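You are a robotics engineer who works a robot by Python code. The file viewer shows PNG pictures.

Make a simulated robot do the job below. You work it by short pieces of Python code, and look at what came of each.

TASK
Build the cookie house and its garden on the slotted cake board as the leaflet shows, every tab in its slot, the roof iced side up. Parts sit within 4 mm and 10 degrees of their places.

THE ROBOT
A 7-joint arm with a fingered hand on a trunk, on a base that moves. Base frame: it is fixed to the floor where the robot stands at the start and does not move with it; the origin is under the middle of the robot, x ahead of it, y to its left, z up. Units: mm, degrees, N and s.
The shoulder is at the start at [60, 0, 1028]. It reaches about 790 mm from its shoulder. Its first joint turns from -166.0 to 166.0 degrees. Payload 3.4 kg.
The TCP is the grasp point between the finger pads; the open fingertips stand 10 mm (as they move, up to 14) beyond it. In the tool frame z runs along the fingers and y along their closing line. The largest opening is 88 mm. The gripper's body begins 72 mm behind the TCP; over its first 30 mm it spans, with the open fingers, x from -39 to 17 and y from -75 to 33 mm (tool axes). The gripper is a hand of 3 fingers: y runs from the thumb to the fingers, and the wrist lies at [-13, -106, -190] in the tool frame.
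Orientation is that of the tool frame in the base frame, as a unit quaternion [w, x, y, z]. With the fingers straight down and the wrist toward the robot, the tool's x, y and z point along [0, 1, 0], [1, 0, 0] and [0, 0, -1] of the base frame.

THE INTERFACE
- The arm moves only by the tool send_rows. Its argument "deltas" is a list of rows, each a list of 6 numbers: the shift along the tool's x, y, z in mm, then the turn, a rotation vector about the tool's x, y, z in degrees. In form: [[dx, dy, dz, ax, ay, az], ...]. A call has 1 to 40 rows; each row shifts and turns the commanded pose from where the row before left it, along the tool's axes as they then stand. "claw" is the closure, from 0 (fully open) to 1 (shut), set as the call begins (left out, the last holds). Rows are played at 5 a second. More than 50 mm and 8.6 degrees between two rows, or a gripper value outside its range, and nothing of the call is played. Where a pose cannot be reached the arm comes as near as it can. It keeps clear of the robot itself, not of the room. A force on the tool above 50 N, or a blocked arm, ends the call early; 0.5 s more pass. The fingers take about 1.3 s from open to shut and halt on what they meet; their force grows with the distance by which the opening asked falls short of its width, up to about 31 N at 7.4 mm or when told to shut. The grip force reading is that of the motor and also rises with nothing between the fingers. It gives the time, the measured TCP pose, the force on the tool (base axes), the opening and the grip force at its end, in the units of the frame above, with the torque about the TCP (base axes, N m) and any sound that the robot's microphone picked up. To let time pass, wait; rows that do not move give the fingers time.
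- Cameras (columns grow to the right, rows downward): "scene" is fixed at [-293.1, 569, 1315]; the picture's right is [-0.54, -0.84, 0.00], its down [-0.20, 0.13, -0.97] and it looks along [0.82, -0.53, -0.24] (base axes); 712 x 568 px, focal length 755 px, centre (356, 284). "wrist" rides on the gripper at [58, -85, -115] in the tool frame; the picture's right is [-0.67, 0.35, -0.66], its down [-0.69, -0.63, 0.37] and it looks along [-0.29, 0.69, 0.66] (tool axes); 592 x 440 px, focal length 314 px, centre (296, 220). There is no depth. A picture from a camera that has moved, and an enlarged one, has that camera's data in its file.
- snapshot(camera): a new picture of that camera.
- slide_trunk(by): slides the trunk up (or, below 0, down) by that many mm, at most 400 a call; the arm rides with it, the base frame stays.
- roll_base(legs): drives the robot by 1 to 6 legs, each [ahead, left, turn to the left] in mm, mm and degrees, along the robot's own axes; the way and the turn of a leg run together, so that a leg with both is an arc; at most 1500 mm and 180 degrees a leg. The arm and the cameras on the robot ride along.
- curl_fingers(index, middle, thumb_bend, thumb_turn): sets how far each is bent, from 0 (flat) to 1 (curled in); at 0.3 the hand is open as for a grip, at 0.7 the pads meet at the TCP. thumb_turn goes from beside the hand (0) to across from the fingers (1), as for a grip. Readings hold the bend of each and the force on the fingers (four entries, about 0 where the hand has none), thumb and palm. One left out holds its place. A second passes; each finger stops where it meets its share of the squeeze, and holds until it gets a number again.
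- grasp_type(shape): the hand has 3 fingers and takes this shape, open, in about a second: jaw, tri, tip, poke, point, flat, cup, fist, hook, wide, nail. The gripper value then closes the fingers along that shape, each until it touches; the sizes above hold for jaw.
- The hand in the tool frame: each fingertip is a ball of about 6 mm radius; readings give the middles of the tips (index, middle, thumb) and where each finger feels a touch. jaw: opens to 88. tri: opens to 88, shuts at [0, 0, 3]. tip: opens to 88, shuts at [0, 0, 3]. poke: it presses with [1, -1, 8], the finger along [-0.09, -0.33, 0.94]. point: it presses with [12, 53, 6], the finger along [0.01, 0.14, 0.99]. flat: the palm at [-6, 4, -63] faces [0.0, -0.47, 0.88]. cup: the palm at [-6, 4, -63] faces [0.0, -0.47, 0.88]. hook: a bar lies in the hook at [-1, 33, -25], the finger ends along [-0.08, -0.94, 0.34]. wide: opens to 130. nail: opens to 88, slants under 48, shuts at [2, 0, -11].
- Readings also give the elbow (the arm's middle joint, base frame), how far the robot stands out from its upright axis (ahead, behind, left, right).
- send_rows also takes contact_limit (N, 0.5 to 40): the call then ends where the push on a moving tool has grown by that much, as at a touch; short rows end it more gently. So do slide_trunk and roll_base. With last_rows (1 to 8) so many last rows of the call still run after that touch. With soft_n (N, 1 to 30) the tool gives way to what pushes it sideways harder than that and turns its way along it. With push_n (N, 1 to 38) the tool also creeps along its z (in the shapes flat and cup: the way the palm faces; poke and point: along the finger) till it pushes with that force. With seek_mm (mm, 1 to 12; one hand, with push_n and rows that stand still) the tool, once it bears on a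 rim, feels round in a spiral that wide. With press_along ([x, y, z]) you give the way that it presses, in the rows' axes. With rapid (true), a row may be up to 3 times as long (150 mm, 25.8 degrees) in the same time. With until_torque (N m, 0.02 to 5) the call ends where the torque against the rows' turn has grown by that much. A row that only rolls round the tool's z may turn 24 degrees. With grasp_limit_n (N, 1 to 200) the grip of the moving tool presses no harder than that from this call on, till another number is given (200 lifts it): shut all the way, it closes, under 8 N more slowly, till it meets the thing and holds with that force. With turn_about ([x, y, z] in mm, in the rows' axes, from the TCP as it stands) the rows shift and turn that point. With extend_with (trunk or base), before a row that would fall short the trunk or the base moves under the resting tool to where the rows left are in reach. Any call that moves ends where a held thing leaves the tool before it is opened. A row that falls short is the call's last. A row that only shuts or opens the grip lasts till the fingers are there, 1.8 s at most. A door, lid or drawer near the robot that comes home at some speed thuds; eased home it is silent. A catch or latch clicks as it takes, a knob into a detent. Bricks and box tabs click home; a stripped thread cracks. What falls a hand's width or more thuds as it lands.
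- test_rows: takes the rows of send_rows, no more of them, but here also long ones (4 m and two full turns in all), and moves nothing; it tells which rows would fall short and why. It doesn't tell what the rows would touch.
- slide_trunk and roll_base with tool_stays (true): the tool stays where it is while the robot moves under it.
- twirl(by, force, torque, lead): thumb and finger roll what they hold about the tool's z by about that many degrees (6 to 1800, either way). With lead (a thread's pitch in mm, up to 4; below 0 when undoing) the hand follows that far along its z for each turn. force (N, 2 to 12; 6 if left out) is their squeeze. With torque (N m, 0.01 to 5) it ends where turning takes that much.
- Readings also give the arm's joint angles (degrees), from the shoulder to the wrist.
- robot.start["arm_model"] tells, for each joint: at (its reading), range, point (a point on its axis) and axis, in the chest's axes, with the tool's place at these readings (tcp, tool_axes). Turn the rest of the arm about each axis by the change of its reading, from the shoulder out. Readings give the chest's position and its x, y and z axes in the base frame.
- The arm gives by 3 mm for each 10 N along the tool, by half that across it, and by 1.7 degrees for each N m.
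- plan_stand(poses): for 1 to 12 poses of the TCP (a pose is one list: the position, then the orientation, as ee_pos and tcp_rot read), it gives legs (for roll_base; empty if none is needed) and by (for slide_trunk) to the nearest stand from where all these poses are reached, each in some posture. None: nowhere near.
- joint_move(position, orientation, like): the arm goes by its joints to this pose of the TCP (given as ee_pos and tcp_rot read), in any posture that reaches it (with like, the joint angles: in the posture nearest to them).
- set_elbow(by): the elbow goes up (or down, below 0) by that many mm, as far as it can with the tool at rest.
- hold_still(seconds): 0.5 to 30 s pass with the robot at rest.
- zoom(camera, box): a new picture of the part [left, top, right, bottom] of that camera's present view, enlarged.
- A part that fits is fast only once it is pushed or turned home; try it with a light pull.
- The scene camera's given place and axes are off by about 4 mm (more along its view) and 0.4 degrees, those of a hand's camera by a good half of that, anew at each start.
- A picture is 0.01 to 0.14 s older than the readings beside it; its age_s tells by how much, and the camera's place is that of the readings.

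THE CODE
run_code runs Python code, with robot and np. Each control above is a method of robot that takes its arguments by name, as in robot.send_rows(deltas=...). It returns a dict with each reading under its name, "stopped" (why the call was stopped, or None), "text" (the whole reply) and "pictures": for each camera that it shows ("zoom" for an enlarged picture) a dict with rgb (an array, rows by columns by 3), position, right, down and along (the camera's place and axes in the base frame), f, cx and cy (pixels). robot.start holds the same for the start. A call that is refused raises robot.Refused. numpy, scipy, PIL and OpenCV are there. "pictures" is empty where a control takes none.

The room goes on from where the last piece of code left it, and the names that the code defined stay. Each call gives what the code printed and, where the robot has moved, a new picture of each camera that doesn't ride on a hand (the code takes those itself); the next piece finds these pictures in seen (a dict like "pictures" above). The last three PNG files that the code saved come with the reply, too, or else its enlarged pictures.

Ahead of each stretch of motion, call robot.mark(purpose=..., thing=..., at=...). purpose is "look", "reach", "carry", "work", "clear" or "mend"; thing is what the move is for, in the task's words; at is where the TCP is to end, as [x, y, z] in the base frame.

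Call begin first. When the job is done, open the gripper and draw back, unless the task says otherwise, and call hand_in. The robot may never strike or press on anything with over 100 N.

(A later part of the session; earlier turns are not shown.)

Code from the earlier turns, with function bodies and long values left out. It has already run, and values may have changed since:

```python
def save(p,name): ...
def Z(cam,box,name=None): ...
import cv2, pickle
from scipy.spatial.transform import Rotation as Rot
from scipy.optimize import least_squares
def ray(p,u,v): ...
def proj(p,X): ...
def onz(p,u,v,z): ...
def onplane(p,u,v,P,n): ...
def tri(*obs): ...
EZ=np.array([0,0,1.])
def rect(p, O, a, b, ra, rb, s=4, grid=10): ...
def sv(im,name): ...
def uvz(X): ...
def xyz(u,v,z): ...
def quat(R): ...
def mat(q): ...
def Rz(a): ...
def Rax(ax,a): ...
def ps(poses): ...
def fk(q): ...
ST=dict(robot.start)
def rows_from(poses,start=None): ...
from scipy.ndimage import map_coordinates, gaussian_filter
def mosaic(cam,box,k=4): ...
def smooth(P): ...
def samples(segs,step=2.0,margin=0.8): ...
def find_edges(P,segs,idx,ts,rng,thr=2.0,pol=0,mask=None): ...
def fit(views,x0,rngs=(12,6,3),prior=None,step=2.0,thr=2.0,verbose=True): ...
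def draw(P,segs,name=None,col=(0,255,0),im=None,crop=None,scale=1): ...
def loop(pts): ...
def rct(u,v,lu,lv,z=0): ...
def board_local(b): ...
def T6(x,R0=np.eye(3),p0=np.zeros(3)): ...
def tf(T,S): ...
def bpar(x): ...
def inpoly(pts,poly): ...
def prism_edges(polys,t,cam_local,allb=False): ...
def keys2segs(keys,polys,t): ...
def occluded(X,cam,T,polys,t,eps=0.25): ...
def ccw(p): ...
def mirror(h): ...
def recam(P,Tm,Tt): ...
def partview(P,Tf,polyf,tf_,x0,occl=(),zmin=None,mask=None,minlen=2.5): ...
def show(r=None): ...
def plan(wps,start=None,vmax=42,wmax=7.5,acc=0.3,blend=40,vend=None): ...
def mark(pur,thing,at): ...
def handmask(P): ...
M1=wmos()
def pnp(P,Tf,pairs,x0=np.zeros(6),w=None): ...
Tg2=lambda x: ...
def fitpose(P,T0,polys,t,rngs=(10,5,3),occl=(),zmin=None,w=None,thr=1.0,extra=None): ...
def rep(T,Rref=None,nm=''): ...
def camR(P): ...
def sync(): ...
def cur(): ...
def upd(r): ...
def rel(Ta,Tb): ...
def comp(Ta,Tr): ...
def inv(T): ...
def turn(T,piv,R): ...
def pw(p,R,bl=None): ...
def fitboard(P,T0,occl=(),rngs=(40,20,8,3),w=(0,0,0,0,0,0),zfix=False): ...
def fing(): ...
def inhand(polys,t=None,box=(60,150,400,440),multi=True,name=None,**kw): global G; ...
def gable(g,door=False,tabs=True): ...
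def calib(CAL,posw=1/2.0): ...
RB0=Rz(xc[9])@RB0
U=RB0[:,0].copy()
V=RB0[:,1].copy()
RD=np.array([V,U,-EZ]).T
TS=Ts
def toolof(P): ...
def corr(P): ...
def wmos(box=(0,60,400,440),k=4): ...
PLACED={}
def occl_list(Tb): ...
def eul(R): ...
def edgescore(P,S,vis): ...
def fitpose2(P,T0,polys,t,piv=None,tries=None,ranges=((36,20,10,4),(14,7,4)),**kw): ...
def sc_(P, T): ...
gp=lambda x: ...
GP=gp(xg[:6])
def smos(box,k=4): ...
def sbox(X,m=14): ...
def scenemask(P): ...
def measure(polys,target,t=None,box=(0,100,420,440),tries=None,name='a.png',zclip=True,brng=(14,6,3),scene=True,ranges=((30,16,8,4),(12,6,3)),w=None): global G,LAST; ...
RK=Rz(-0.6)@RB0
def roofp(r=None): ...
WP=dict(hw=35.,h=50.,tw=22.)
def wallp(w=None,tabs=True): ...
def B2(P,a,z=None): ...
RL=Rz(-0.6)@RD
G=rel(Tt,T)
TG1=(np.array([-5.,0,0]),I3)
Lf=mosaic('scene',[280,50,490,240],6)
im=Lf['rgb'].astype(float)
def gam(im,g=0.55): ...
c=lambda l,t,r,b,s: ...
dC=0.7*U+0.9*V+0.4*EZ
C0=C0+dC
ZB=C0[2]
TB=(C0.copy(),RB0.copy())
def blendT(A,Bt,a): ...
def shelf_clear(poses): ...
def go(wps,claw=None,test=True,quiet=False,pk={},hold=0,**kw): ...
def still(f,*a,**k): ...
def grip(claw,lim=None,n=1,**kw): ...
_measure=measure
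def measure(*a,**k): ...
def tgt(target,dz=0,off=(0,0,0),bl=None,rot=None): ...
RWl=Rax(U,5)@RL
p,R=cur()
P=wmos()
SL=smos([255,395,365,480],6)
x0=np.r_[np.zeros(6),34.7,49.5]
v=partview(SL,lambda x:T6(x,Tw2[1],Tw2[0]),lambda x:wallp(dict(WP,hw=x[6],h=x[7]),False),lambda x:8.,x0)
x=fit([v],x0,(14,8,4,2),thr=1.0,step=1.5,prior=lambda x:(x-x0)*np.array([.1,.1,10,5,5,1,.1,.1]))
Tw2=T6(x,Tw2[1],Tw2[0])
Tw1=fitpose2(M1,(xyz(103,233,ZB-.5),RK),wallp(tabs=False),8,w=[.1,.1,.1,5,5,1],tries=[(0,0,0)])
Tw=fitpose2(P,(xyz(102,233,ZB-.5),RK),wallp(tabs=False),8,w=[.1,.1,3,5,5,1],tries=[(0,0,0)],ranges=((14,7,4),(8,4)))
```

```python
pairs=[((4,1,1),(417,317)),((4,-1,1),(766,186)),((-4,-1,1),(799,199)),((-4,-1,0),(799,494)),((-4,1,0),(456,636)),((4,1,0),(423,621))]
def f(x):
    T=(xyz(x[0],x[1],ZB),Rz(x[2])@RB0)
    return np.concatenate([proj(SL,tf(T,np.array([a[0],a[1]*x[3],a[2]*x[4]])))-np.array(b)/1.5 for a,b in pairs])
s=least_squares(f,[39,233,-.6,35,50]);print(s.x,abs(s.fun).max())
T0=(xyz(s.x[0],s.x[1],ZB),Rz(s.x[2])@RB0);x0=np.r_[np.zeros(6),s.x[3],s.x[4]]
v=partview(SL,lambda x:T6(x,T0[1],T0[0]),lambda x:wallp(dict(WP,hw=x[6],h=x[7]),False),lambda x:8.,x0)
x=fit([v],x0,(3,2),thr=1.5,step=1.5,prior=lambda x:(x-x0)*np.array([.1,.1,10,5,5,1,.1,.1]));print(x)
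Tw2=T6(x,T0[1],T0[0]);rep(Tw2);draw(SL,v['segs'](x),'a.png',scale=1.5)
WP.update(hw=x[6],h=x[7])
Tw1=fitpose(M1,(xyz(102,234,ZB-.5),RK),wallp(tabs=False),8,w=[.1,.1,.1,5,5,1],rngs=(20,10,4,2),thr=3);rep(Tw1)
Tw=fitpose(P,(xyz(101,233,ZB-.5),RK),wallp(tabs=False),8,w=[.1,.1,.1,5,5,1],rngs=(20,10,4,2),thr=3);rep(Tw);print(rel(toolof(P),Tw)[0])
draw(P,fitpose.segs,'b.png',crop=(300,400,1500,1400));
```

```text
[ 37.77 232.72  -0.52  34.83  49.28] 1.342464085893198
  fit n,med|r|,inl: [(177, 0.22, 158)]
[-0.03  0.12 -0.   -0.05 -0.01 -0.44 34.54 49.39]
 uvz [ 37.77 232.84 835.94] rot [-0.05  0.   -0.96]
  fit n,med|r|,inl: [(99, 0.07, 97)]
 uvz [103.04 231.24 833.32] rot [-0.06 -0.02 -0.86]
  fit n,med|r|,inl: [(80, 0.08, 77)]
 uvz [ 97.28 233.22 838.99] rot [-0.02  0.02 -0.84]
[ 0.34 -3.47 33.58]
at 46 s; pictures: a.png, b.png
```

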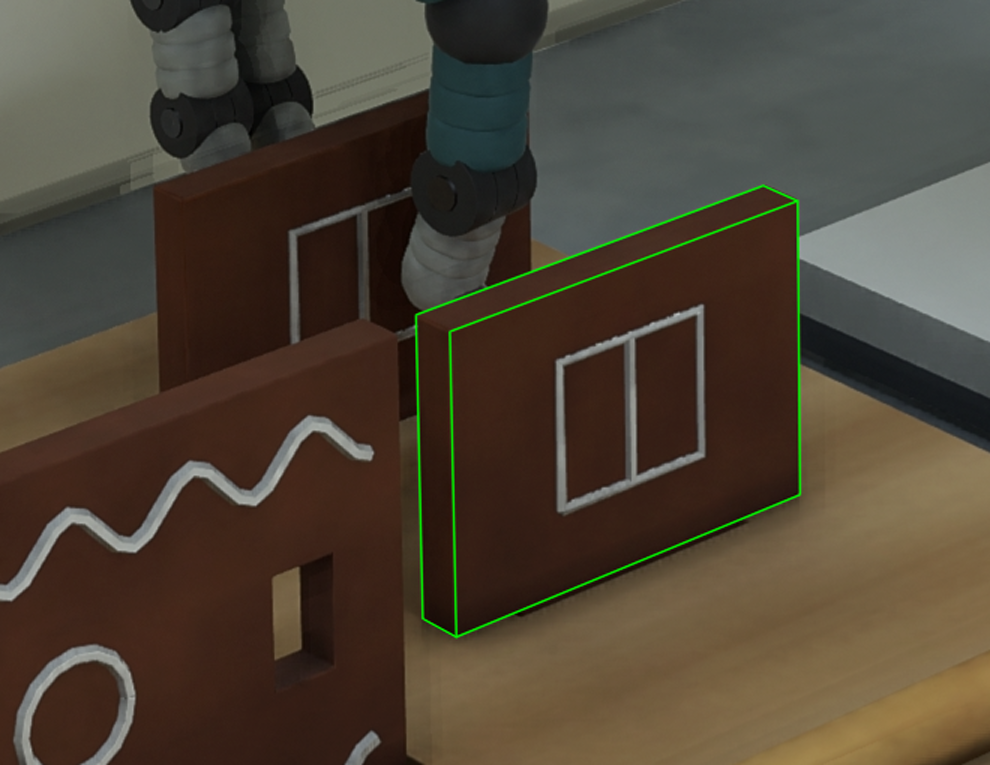

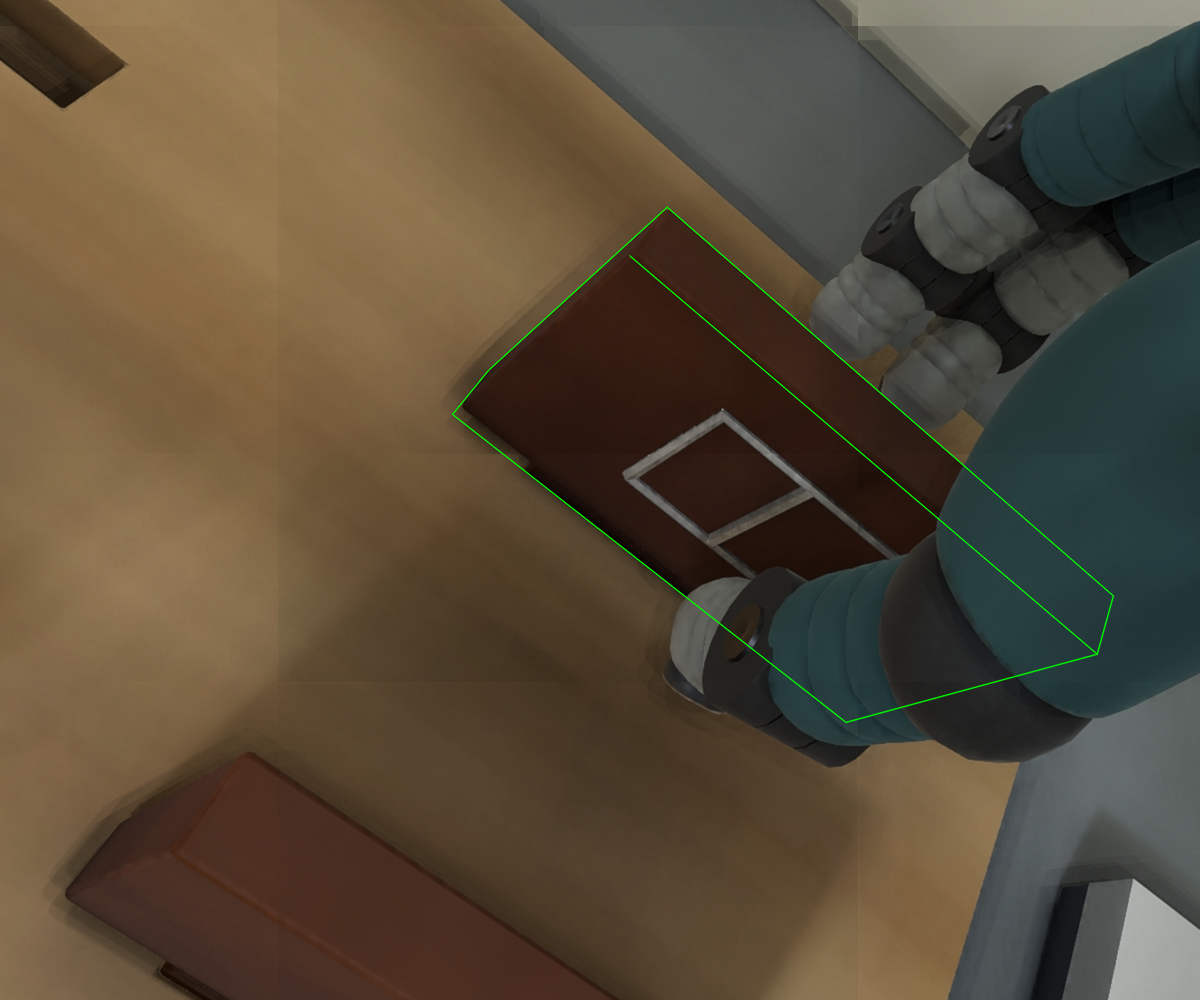

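```python
_find_edges=find_edges
def find_edges(P,segs,idx,ts,rng,thr=2.0,pol=0,mask=None):
    if not isinstance(pol,str): return _find_edges(P,segs,idx,ts,rng,thr,pol,mask)
    if 'wh' not in P:
        im=P['rgb'].astype(np.float32);P['wh']=cv2.GaussianBlur(im[...,1:].min(-1),(0,0),1.2)
    im=P['wh'];H,W=im.shape
    A=segs[idx,0];Bb=segs[idx,1];X=A+(Bb-A)*ts[:,None]
    x=proj(P,X);d=proj(P,X+(Bb-A)*1e-3)-x;d/=np.linalg.norm(d,axis=1)[:,None];n=np.stack([-d[:,1],d[:,0]],1)
    wpx=float(np.median(1.7*P['f']/((X-P['position'])@P['along'])));m=int(np.ceil(wpx*0.9))
    s=np.arange(-rng-2*m,rng+2*m+.01,0.5);Gp=x[:,None]+s[None,:,None]*n[:,None]
    pr=map_coordinates(im,[Gp[...,1]-.5,Gp[...,0]-.5],order=1,mode='nearest')
    k=2*m;c=pr[:,k:-k]-np.maximum(pr[:,:-2*k],pr[:,2*k:]);s2=s[k:-k];c=np.where(abs(s2)<=rng,c,-99)
    j=c.argmax(1);r=np.arange(len(j));best=c[r,j];off=np.zeros(len(j))
    for i in r:
        seg=pr[i,j[i]:j[i]+2*k+1];w=np.clip(seg-(max(seg[0],seg[-1])+0.3*best[i]),0,0.35*max(best[i],1e-3));off[i]=(w*s[j[i]:j[i]+2*k+1]).sum()/max(w.sum(),1e-6)
    ok=(best>18)&(x[:,0]>rng+3)&(x[:,0]<W-rng-3)&(x[:,1]>rng+3)&(x[:,1]<H-rng-3)
    if mask is not None: ok&=~mask[np.clip(x[:,1].astype(int),0,H-1),np.clip(x[:,0].astype(int),0,W-1)]
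    return x+off[:,None]*n,n,ok
def window(a,z0,z1,d): return np.array(loop([(-d,a,z0),(-d,-a,z0),(-d,-a,z1),(-d,a,z1)])+[(np.array([-d,0,z0]),np.array([-d,0,z1]))])
x0=np.array([14.5,13,37,4.5])
vv=[dict(P=SL,segs=lambda x:tf(Tw2,window(*x)),pol='ridge',margin=2)]
xw=fit(vv,x0,(8,4,3),prior=lambda x:(x-x0)*0.1);print(xw)
WIN=window(*xw)
def fitmulti(Ps,T0,polys,t,icing=None,rngs=(14,7,3,2),w=(.05,)*6,thr=2.0,occl=(),zmin=None):
    Tf=lambda x:T6(x,T0[1],T0[0]);x=np.zeros(6)
    for rg in (rngs[:2],rngs[2:]):
        vs=[partview(Q,Tf,lambda x:polys,lambda x:t,x,occl=occl,zmin=zmin,mask=Q.get('mask')) for Q in Ps]
        if icing is not None:
            for Q,v in zip(Ps,list(vs)):
                sx=-1 if ((Q['position']-T0[0])@T0[1])[0]<0 else 1
                ic=icing*np.array([-sx,1,1]) if icing is WIN else icing
                vs.append(dict(P=Q,segs=lambda x,ic=ic:tf(Tf(x),ic),pol='ridge',margin=2,vis=v['vis'],mask=Q.get('mask')))
        x=fit(vs,x,rg,thr=thr,step=1.2,prior=lambda x:x*np.array(w),verbose=rg is not rngs[:2] and len(rg)>0 and rg[-1]==rngs[-1])
    fitmulti.segs=[np.concatenate([v['segs'](x) for v in vs if v['P'] is Q]) for Q in Ps];return Tf(x)
Tw=fitmulti([P],(xyz(101,233,ZB-.5),RK),wallp(tabs=False),8,WIN,zmin=ZB+3,w=[.1,.1,.1,3,3,1]);rep(Tw);G=rel(toolof(P),Tw);print(G[0])
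draw(P,fitmulti.segs[0],'b.png',crop=(300,400,1500,1400))
grip(1.0,5)
if ST['grasp_force']<2.5: still(robot.hold_still,seconds=0.6);fing()
assert ST['grasp_force']>2.5
```

```text
fit n,med|r|,inl: [(53, 0.09, 53)]
[13.99 13.97 37.95  4.41]
  fit n,med|r|,inl: [(74, 0.25, 74), (63, 0.3, 60)]
 uvz [100.34 232.79 835.58] rot [ 0.02 -0.15 -0.65]
[-0.34 -0.37 36.92]
t 47.8 stop: None | uvz [101.96 231.56 874.78] F(uvz) [-1.02  0.51 -0.1 ] Tq [-0.04 -0.03  0.03] w 2.4 gf 5.4 q [ 12.  39.  25.  90. -23.  19.  14.] {}
   tips [[5.2, 8.3, 2.1], [-9.7, 8.3, 4.0], [-0.3, -8.3, 3.3]] ff [3.0, 2.7, 0.0, 0.0, 5.5, 0.0] touch [[5.1, 4.2, 3.3], [-9.9, 4.0, 3.5], [-0.4, -3.9, 3.2]] bend [0.67, 0.68, 0.69, 1.0] w 2.4 gf 5.4
at 48 s; pictures: scene, b.png
```

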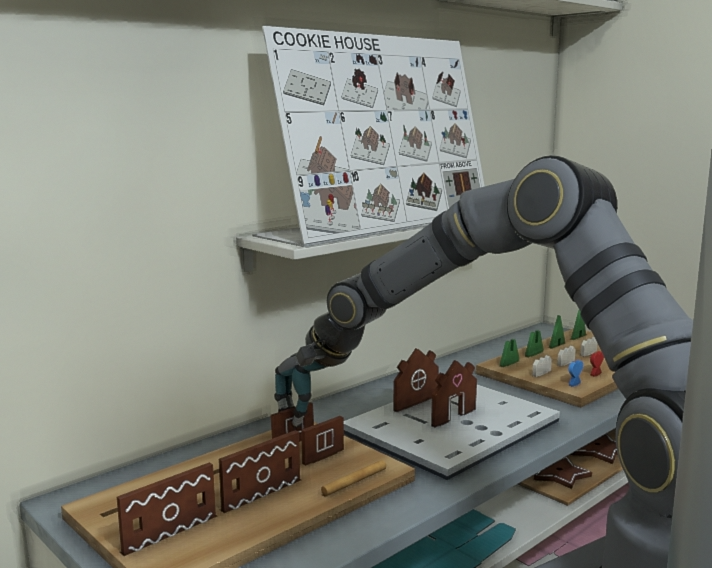

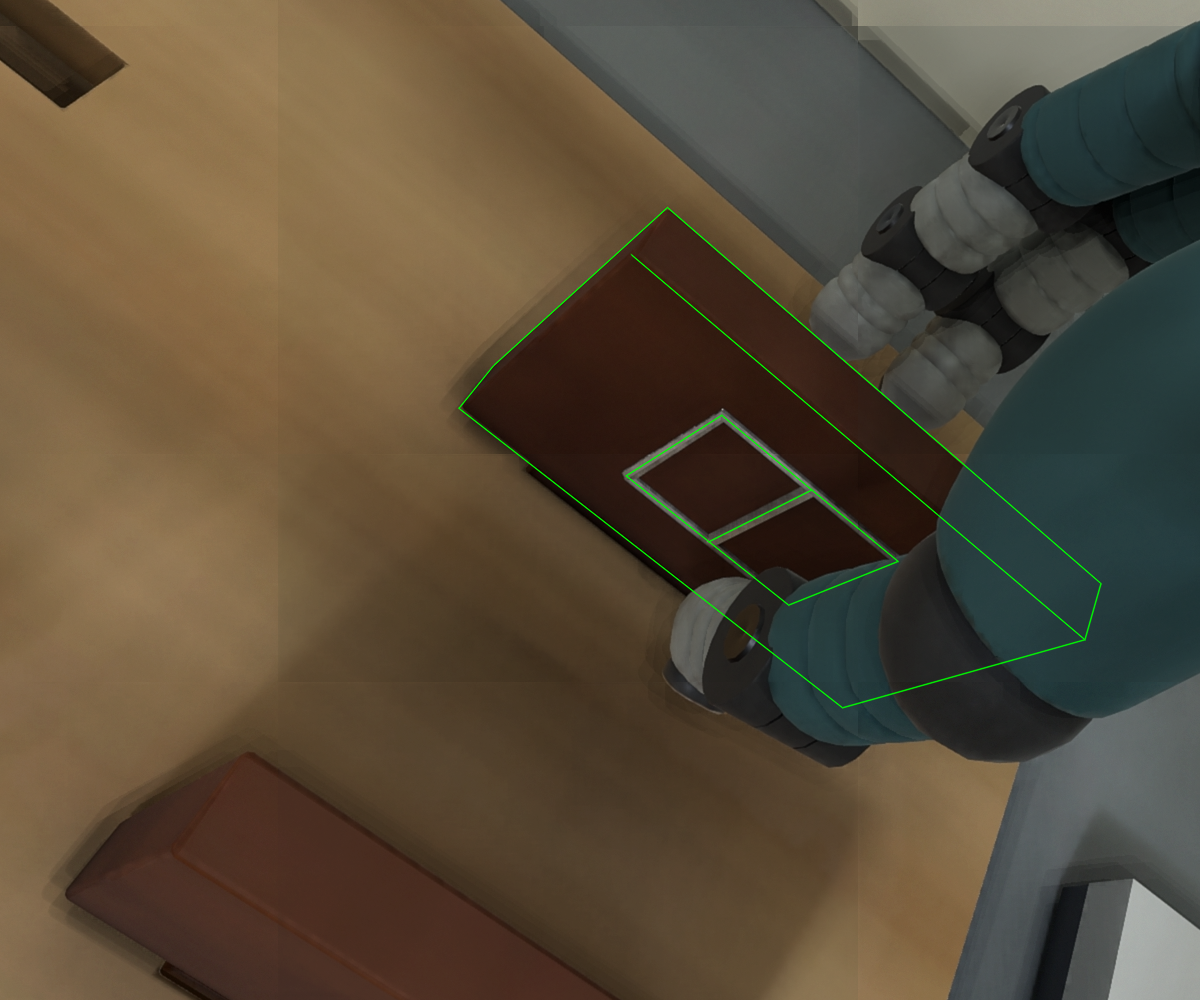

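```python
p,R=cur()
mark('carry','side wall',xyz(35,46,875))
go([(p+[0,0,19],R,6),(xyz(92,222,896),Rz(-55)@R)],pk=dict(vmax=25));fing()
P=wmos((100,150,400,440));Tt=toolof(P)
T=fitmulti([P],comp(Tt,G),wallp(),8,WIN,rngs=(24,12,4,2));G2=rel(Tt,T);print(G2[0],eul(G[1].T@G2[1]));G=G2
draw(P,fitmulti.segs[0],'a.png');
```

```text
t 51.3 stop: None | uvz [ 92.29 221.43 895.23] F(uvz) [-0.37 -0.84 -0.8 ] Tq [ 0.01 -0.01  0.02] w 2.2 gf 5.7 q [-30.  38. -16.  84. -31.  42.  85.] {}
   rows 12 err [ 0.29 -0.57 -0.77] [0.15 0.07 0.05] shelf 27
   tips [[5.2, 8.3, 2.1], [-9.7, 8.3, 4.0], [-0.3, -8.3, 3.3]] ff [3.2, 2.3, 0.0, 0.0, 5.4, 0.0] touch [[4.8, 3.8, 3.0], [-9.6, 3.1, 4.2], [0.3, -3.6, 3.3]] bend [0.68, 0.68, 0.69, 1.0] w 2.2 gf 5.7
  fit n,med|r|,inl: [(125, 0.17, 117), (31, 0.26, 30)]
[-0.51 -0.94 36.25] [-0.3   3.66 -3.02]
at 51 s; pictures: scene, a.png
```

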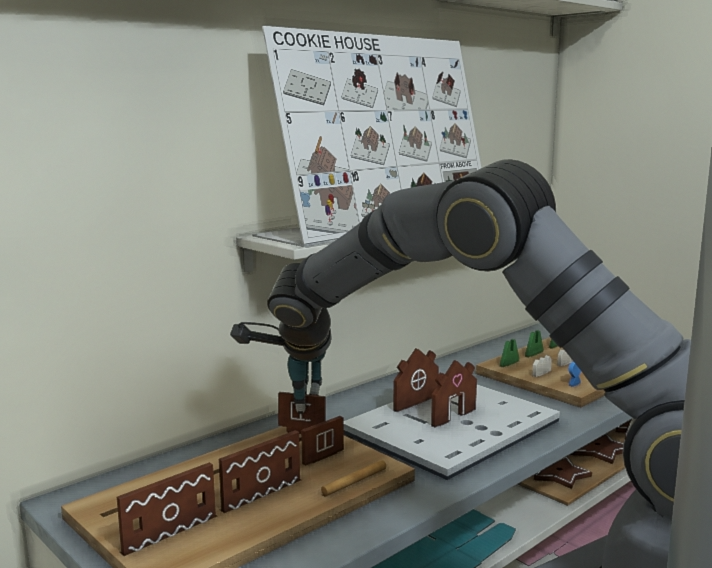

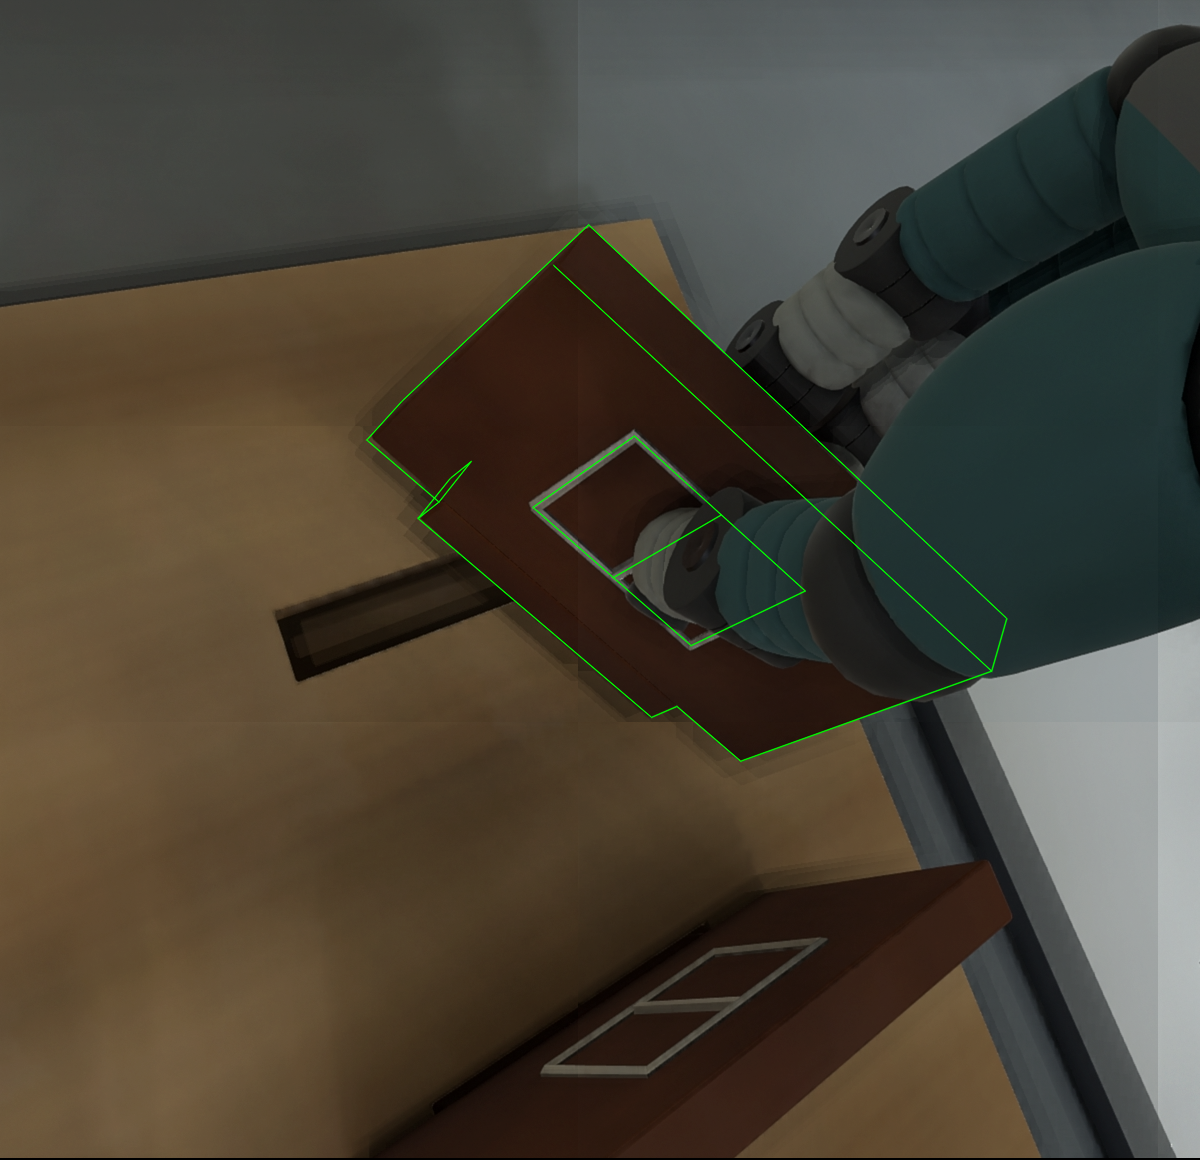

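```python
def measure(polys,target,t=8.,icing=None,box=(0,100,420,440),name='a.png',zclip=True,brng=(14,6,3),scene=True,rngs=(20,10,4,2),w=(.05,)*6,thr=2.0,zmin=None):
    global G,LAST
    P=wmos(box);Tt=toolof(P);T0=comp(Tt,G);zm=(ZB+1.5 if zclip else None) if zmin is None else zmin
    Tb=fitboard(P,TB,occl=[(T0,polys,t)]+occl_list(TB),rngs=brng);bs=fitboard.segs
    Pb=recam(P,Tb,TB);T1=comp(TB,rel(Tb,T0));oc=occl_list(TB)
    T1=fitmulti([Pb],T1,polys,t,icing,rngs=rngs,w=w,thr=thr,occl=oc,zmin=zm);Tr=rel(TB,T1)
    print('  wrist only: part-target',Tr[0]-target[0],'rot',eul(Tr[1]@target[1].T));ims=[]
    if scene:
        S=smos(sbox(tf(T1,keys2segs(prism_edges(polys,t,np.array([-300.,1,100])),polys,t))));S['mask']=scenemask(S)
        T1=fitmulti([Pb,S],T1,polys,t,icing,rngs=(6,4,3,2),w=w,thr=thr,occl=oc,zmin=zm);Tr=rel(TB,T1);ims=[draw(S,fitmulti.segs[1])]
    sg=fitmulti.segs[0];T=comp(Tb,Tr);G2=rel(Tt,T)
    print('  board off',RB0.T@(Tb[0]-C0),eul(RB0.T@Tb[1]),' G',G2[0],'dG',G2[0]-G[0],eul(G[1].T@G2[1]));G=G2
    print('  part-target',Tr[0]-target[0],'rot',eul(Tr[1]@target[1].T))
    if name:
        im=draw(P,bs,im=draw(Pb,sg),col=(255,0,0));uv=proj(Pb,sg.reshape(-1,3));l,tp=np.maximum(uv.min(0)-160,0).astype(int);r,b=(uv.max(0)+160).astype(int);im=im[tp:b,l:r]
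        for s in ims:
            f=min(im.shape[0]/s.shape[0],2.5);s=cv2.resize(s,None,fx=f,fy=f)[:im.shape[0]];im=np.hstack([im,np.pad(s,((0,im.shape[0]-s.shape[0]),(0,0),(0,0)))])
        f=min(1,1300/im.shape[1]);sv(cv2.resize(im,None,fx=f,fy=f,interpolation=cv2.INTER_AREA),name)
    LAST=dict(P=P,Pb=Pb,Tb=Tb,T=T,Tr=Tr,Tt=Tt)
    Tv=comp(TB,rel(Tb,Tt));pr=ST.get('prior')
    if pr is not None: print('  true-cmd',RB0.T@(Tv[0]-pr[0]))
    ST['est']=Tv if pr is None else blendT(pr,Tv,0.55);return LAST
TWR=(np.array([35.,-46,0]),Rz(-90));TWL=(np.array([35.,46,0]),Rz(-90))
mark('carry','side wall',tgt(TWR)[0])
go([tgt(TWL,112,(-5,60,0),70),tgt(TWR,112,(0,-16,0),25),tgt(TWR,15,(0,-14,0))]);fing()
m=measure(wallp(),TWR,icing=WIN)
```

```text
Traceback (most recent call last):
  File "code50", line 25, in <module>
    go([tgt(TWL,112,(-5,60,0),70),tgt(TWR,112,(0,-16,0),25),tgt(TWR,15,(0,-14,0))]);fing()
    ~~^^^^^^^^^^^^^^^^^^^^^^^^^^^^^^^^^^^^^^^^^^^^^^^^^^^^^^^^^^^^^^^^^^^^^^^^^^^^^
  File "code45", line 13, in go
    if d<2: raise RuntimeError('shelf %.1f'%d)
            ^^^^^^^^^^^^^^^^^^^^^^^^^^^^^^^^^^
RuntimeError: shelf -28.9
at 51 s; pictures: none, as the robot has not moved
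```

```python
def poly_sd(Q,poly):
    a=poly;b=np.roll(poly,-1,0);ab=b-a
    t=np.clip(((Q[:,None]-a)*ab).sum(-1)/(ab*ab).sum(-1),0,1);d=np.linalg.norm(Q[:,None]-(a+t[...,None]*ab),axis=-1).min(1)
    return np.where(inpoly(Q,poly),-d,d)
def prism_sd(X,T,polys,t):
    L=(X-T[0])@T[1];d2=poly_sd(L[:,1:],polys[0])
    for h in polys[1:]: d2=np.maximum(d2,-poly_sd(L[:,1:],h))
    d1=abs(L[:,0])-t/2
    return np.where((d1>0)|(d2>0),np.hypot(np.maximum(d1,0),np.maximum(d2,0)),np.maximum(d1,d2))
def hand_spheres(half=8.):
    e=half-8;S=[]
    for x in(5,-9):
        S+=[(x,8+e,3,6.5),(x,13+e*.85,-12,8),(x*1.1,19+e*.7,-24,8),(x*1.2,24+e*.5,-36,9),(x*1.3,25+e*.25,-55,9),(x*1.3,18,-72,11)]
    S+=[(0,-8-e,3,6.5),(0,-16-e*.85,-12,8.5),(0,-21-e*.7,-22,8.5),(0,-26-e*.55,-32,10),(-2,-33-e*.25,-55,15),(-4,-32,-80,21),(-4,-5,-85,21),(-11,-45,-110,32),(58,-85,-115,22)]
    return np.array(S,float)
def part_pts(polys,t):
    p=polys[0];pts=np.concatenate([np.linspace(p[i],p[(i+1)%len(p)],max(2,int(np.linalg.norm(p[i]-p[(i+1)%len(p)])/3))) for i in range(len(p))])
    return np.concatenate([np.c_[np.full(len(pts),s*t/2),pts] for s in(-1,1)])
OTHER={}
def clearance(wps,held=None,half=8.,start=None,skip=(),spheres=None,**pk):
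    poses=plan(wps,start=start,**pk);p0=start or cur();dense=[]
    for a,b in zip([p0]+poses[:-1],poses): dense+=[blendT(a,b,s) for s in(.25,.5,.75,1)]
    H=hand_spheres(half) if spheres is None else spheres;out={}
    for nm,(T,pl,t) in list(PLACED.items())+list(OTHER.items()):
        if nm in skip: continue
        T=comp(TB,T)
        dh=min((prism_sd(tf(Tt,H[:,:3]),T,pl,t)-H[:,3]).min() for Tt in dense)
        dp=min(prism_sd(tf(comp(Tt,G),part_pts(*held)),T,pl,t).min() for Tt in dense) if held else 99
        if min(dh,dp)<25: out[nm]=(round(float(dh),1),round(float(dp),1))
    print('  clearance (hand,part)',out,'shelf %.0f'%shelf_clear(dense),'rows',len(poses))
    return min([min(v) for v in out.values()]+[99])
OTHER['w2']=(rel(TB,Tw2),wallp(),8.)
OTHER['r1']=((np.array([15.,484.5,29]),Rz(-.6)),roofp(),8.);OTHER['r2']=((np.array([13.5,356.5,29]),Rz(-.6)),roofp(),8.)
wp=[tgt(TWL,55,(35,105,0),50),tgt(TWL,120,(-47,14,0),45),tgt(TWR,120,(-47,-20,0),35),tgt(TWR,66,(-1,-20,0),25),tgt(TWR,15,(0,-14,0))]
clearance(wp,(wallp(),8))
```

```text
clearance (hand,part) {'g2': (30.6, 6.2), 'g1': (18.7, 6.2), 'w2': (36.3, 13.0)} shelf -6 rows 20
at 51 s; pictures: none, as the robot has not moved
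```

```python
wp=[tgt(TWL,50,(30,105,0),50),tgt(TWL,118,(-50,20,0),45),tgt(TWR,118,(-50,-22,0),30),tgt(TWR,52,(-3,-22,0),25),tgt(TWR,15,(0,-14,0))]
d=clearance(wp,(wallp(),8))
if d>5 and shelf_clear(plan(wp))>2:
    go(wp);fing()
    m=measure(wallp(),TWR,icing=WIN)
```

```text
clearance (hand,part) {'g2': (30.6, 6.2), 'g1': (18.7, 6.2), 'w2': (33.0, 11.7)} shelf -2 rows 21
at 51 s; pictures: none, as the robot has not moved
```

```python
for T in plan(wp): print(uvz(T[0]),round(shelf_clear([T]),1),uvz(T[0]+T[1]@[58,-85,-115]))
```

```text
[ 91.14 219.47 896.56] 26.4 [  84.62  316.45 1016.42]
[ 88.22 212.61 899.15] 24.6 [  86.7   310.45 1018.47]
[ 83.35 201.16 903.47] 21.1 [  90.26  299.84 1021.92]
[ 76.56 185.69 909.48] 15.2 [  94.85  284.28 1026.78]
[ 68.57 169.95 916.48] 9.2 [  98.08  267.1  1032.7 ]
[ 61.65 158.09 922.5 ] 5.1 [  99.23  253.32 1037.97]
[ 56.94 150.78 926.57] 3.1 [  99.3   244.51 1041.61]
[ 47.99 138.3  934.26] 9.6 [  90.85  231.86 1049.25]
[ 31.68 119.21 948.18] 6.8 [  74.54  212.78 1063.17]
[  8.99  95.1  967.46] -0.9 [  51.85  188.67 1082.45]
[ -7.89  70.13 981.81] 10.2 [  34.97  163.7  1096.8 ]
[-16.39  40.54 989.04] 18.5 [  26.47  134.11 1104.03]
[-17.65   3.94 990.11] 19.8 [  25.2    97.51 1105.1 ]
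[-17.65 -30.14 990.11] 19.8 [  25.2    63.43 1105.1 ]
[-16.1  -52.42 987.93] 18.2 [  26.76   41.14 1102.92]
[ -9.79 -63.97 979.07] 12.4 [  33.06   29.6  1094.06]
[  2.58 -67.21 961.7 ] 7.6 [  45.44   26.36 1076.69]
[ 20.34 -66.98 935.82] 20.6 [  63.2    26.59 1050.81]
[ 29.98 -63.88 909.59] 28.0 [  72.84   29.68 1024.58]
[ 31.89 -60.42 892.74] 29.5 [  74.75   33.14 1007.73]
[ 32.35 -59.21 887.11] 30.9 [  75.2    34.36 1002.1 ]
at 51 s; pictures: none, as the robot has not moved
```

```python
wp=[tgt(TWL,34,(22,108,0),45),tgt(TWL,116,(-62,35,0),45),tgt(TWR,116,(-58,-22,0),30),tgt(TWR,48,(-4,-22,0),25),tgt(TWR,15,(0,-14,0))]
d=clearance(wp,(wallp(),8))
if d>5 and shelf_clear(plan(wp))>5:
    go(wp);fing()
    m=measure(wallp(),TWR,icing=WIN)
```

```text
clearance (hand,part) {'g2': (30.6, 6.2), 'g1': (18.7, 6.2), 'w2': (24.3, 9.0)} shelf 11 rows 21
t 56.1 stop: None | uvz [ 32.45 -59.39 886.5 ] F(uvz) [-0.18 -0.37 -0.5 ] Tq [0.01 0.03 0.  ] w 3.3 gf 5.5 q [ -9.  47. -30.  77. -21.  41.  82.] {}
   rows 21 err [ 0.1  -0.18 -0.61] [-0.14 -0.02 -0.05] shelf 11
   tips [[5.2, 8.3, 2.1], [-9.0, 7.0, 2.8], [-0.1, -9.5, 3.1]] ff [3.2, 2.1, 0.0, 0.0, 5.2, 0.0] touch [[5.2, 4.3, 2.8], [-9.2, 2.1, 2.5], [-0.3, -3.9, 2.3]] bend [0.69, 0.68, 0.69, 1.0] w 3.3 gf 5.5
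  fit n,med|r|,inl: [(225, 0.07, 197)]
  fit n,med|r|,inl: [(72, 0.31, 60), (32, 0.21, 31)]
  wrist only: part-target [  2.58 -13.99  15.09] rot [-1.12 -0.44  1.53]
  fit n,med|r|,inl: [(76, 0.12, 70), (46, 0.24, 45), (33, 0.08, 31), (0, 0, 0)]
  board off [-2.01 -0.82  0.27] [-0.01 -0.08  0.08]  G [-0.58 -0.23 37.19] dG [-0.07  0.71  0.94] [ 0.55 -0.8   1.14]
  part-target [  2.25 -14.72  13.86] rot [-0.88 -0.51  1.  ]
  true-cmd [ 2.23  0.1  -0.24]
at 56 s; pictures: scene, a.png
```

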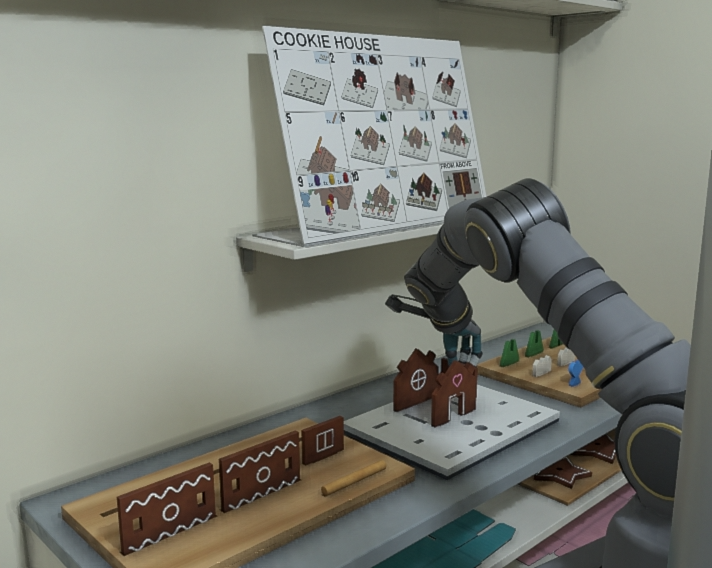

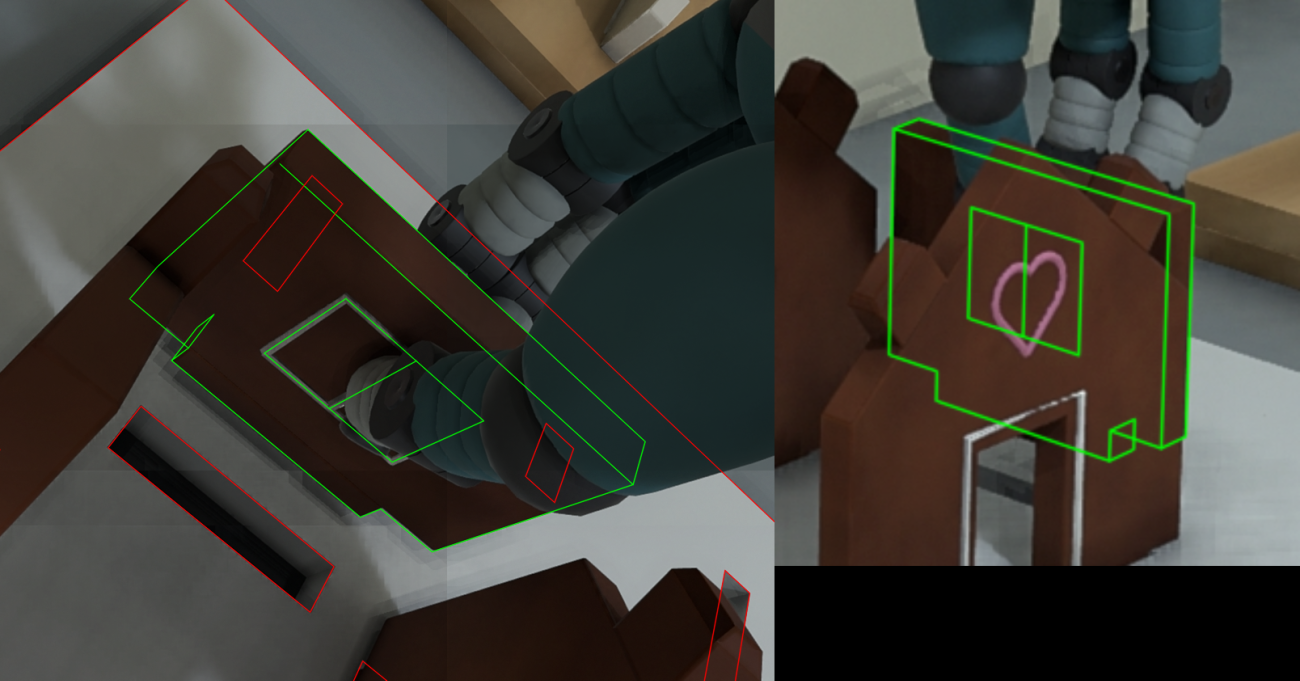

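```python
DP=np.array([0.6,-1.4,0]);C0=C0-1.4*U+0.6*V;TB=(C0.copy(),RB0.copy());G=(G[0]+DP,G[1])
m=measure(wallp(),TWR,icing=WIN,name=None)
PLACEDm={}
for k,d in (('g1',True),('g2',False)):
    T=fitmulti([m['Pb']],comp(TB,PLACED[k][0]),gable(GP,d,False),8,rngs=(8,5,3,2),w=[.5,.5,5,3,1,1],zmin=ZB+2);print(k,rel(TB,T)[0],eul(rel(TB,T)[1]))
sv(draw(m['Pb'],fitmulti.segs[0])[::2,::2],'a.png')
```

```text
fit n,med|r|,inl: [(243, 0.11, 209)]
  fit n,med|r|,inl: [(98, 0.24, 84), (36, 0.28, 35)]
  wrist only: part-target [  2.55 -13.99  15.18] rot [-1.11 -0.52  1.55]
  fit n,med|r|,inl: [(88, 0.09, 84), (49, 0.21, 48), (36, 0.08, 35), (0, 0, 0)]
  board off [-0.03 -0.05  0.08] [-0.06 -0.04  0.05]  G [ 0.04 -1.65 37.15] dG [ 0.02 -0.02 -0.04] [ 0.02 -0.02 -0.  ]
  part-target [  2.22 -14.63  14.03] rot [-0.85 -0.57  1.02]
  true-cmd [ 0.23 -0.7  -0.08]
  fit n,med|r|,inl: [(115, 0.23, 102)]
g1 [-3.7   1.02  0.07] [ 0.62 -0.41 -1.7 ]
  fit n,med|r|,inl: [(203, 0.13, 184)]
g2 [74.64 -0.39 -0.5 ] [-0.05 -0.09 -0.42]
at 56 s; pictures: a.png
```

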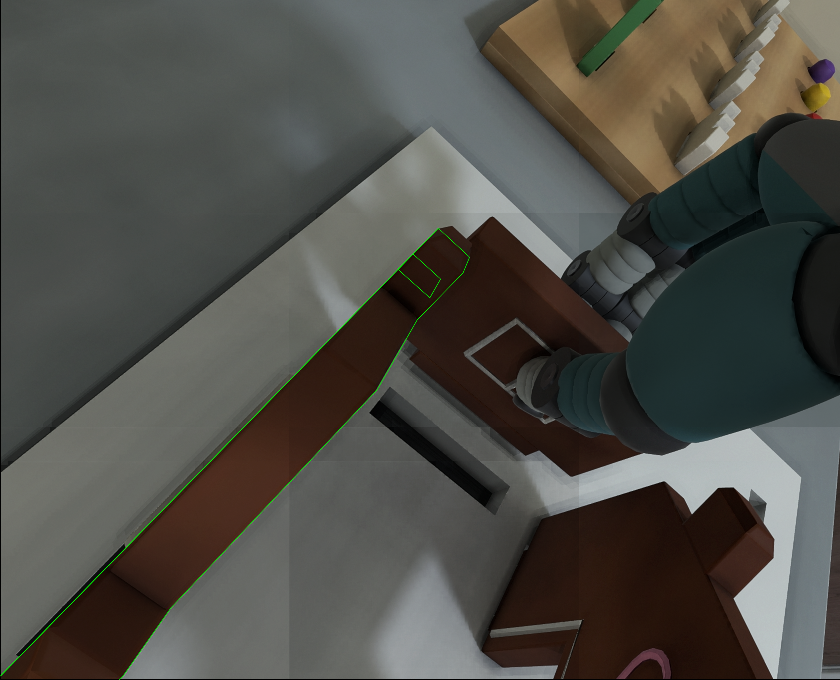

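```python
go([tgt(TWR,13.5,(-.2,-11,0),2),tgt(TWR,12.5,(-.2,0,0),2),tgt(TWR,-2.0)],pk=dict(vmax=4,wmax=2),contact_limit=2.5);fing()
m=measure(wallp(),TWR,icing=WIN)
```

```text
EXTRA {'stopped in row 8': "the force on the tool changed by as much as was asked; the commanded pose now lies on the row's line, as far along as the tool got"}
   TEXT stopped in row 8: the force on the tool changed by as much as was asked; the commanded pose now lies on the row's line, as far along as the tool got
t 58.1 stop: stopped in row 8: the force on the tool changed by as much as was asked; the commanded pose now lies on the row's line, as far along as the tool got | uvz [ 31.91 -46.02 881.93] F(uvz) [ 0.37  0.33 -0.8 ] Tq [-0.02  0.01  0.  ] w 2.7 gf 5.0 q [-11.  46. -30.  78. -21.  42.  84.] {}
   rows 9 err [-0.21  0.35 10.91] [-0.25  0.16  0.02] shelf 27
   tips [[5.2, 8.3, 2.1], [-9.4, 7.0, 3.7], [-0.1, -9.5, 3.1]] ff [3.0, 2.2, 0.0, 0.1, 5.3, 0.1] touch [[5.6, 3.8, 3.0], [-9.1, 2.3, 4.2], [1.3, -4.3, 2.2]] bend [0.69, 0.69, 0.69, 1.0] w 2.7 gf 5.0
  fit n,med|r|,inl: [(196, 0.07, 195)]
  fit n,med|r|,inl: [(65, 0.11, 60), (24, 0.23, 16)]
  wrist only: part-target [ 3.44  5.28 15.04] rot [ 0.55 -2.62  1.42]
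  fit n,med|r|,inl: [(65, 0.16, 56), (4, 0.73, 3), (24, 0.21, 16), (0, 0, 0)]
  board off [-0.51  0.4   0.57] [-0.02  0.09 -0.07]  G [ 4.79 -6.63 30.92] dG [ 4.75 -4.98 -6.24] [2.78 0.71 1.42]
  part-target [ 3.44  5.29 15.06] rot [ 0.56 -2.61  1.44]
at 58 s; pictures: scene, a.png
```

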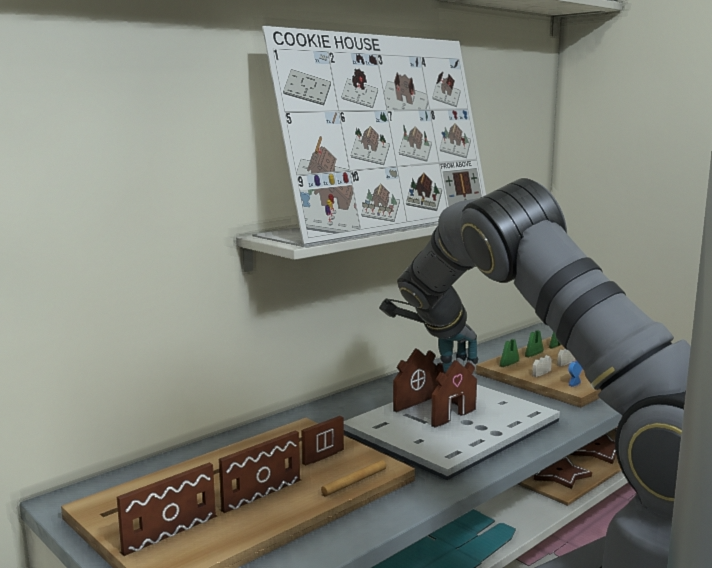

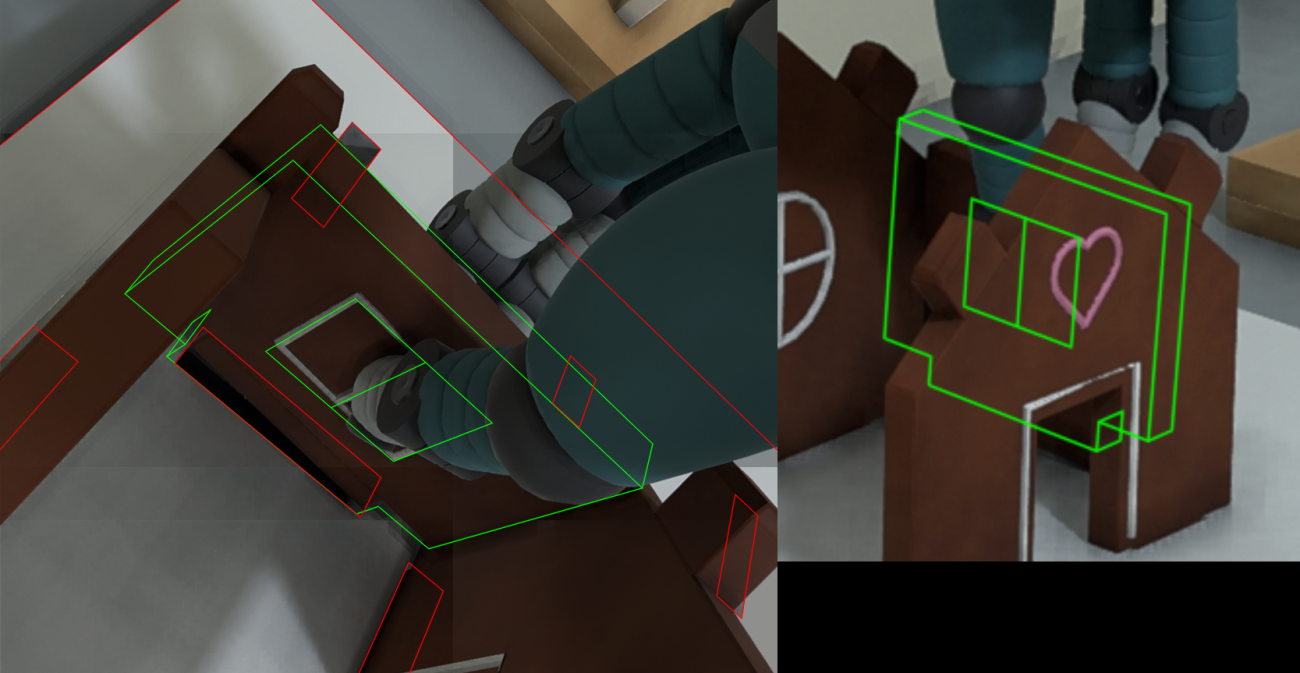

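```python
G=(np.array([0.04,-1.65,37.15]),G[1]@Rot.from_rotvec(np.radians([2.78,0.71,1.42])).as_matrix().T)
Pb=m['Pb'];Gs=G
sv(gam(Pb['rgb'][380:1250,550:1500].astype(float),0.6),'a.png')
Tt=comp(TB,rel(m['Tb'],m['Tt']));piv=Tt[0]+Tt[1]@[0,-1,3]
for a in(-7,-4,0):
    T=fitmulti([Pb],turn(comp(Tt,G),piv,Rz(a)),wallp(),8,WIN,rngs=(10,6,3,2),occl=occl_list(TB),zmin=ZB+1.5,w=[.5,.5,1,1,1,.1]);Tr=rel(TB,T);print(a,Tr[0]-TWR[0],eul(Tr[1]@TWR[1].T))
    if a==-4: sv(gam(draw(Pb,fitmulti.segs[0])[380:1250,550:1500].astype(float),0.6),'b.png')
```

```text
fit n,med|r|,inl: [(21, 0.94, 12), (35, 0.4, 27)]
-7 [-0.15 -0.8   7.72] [-0.71 -1.52 -6.07]
  fit n,med|r|,inl: [(72, 0.21, 64), (35, 0.28, 34)]
-4 [ 0.03 -1.18  8.54] [-1.47 -1.08 -3.23]
  fit n,med|r|,inl: [(77, 0.22, 63), (35, 0.26, 34)]
0 [ 0.07 -1.12  8.63] [-1.47 -1.1  -3.17]
at 58 s; pictures: a.png, b.png
```

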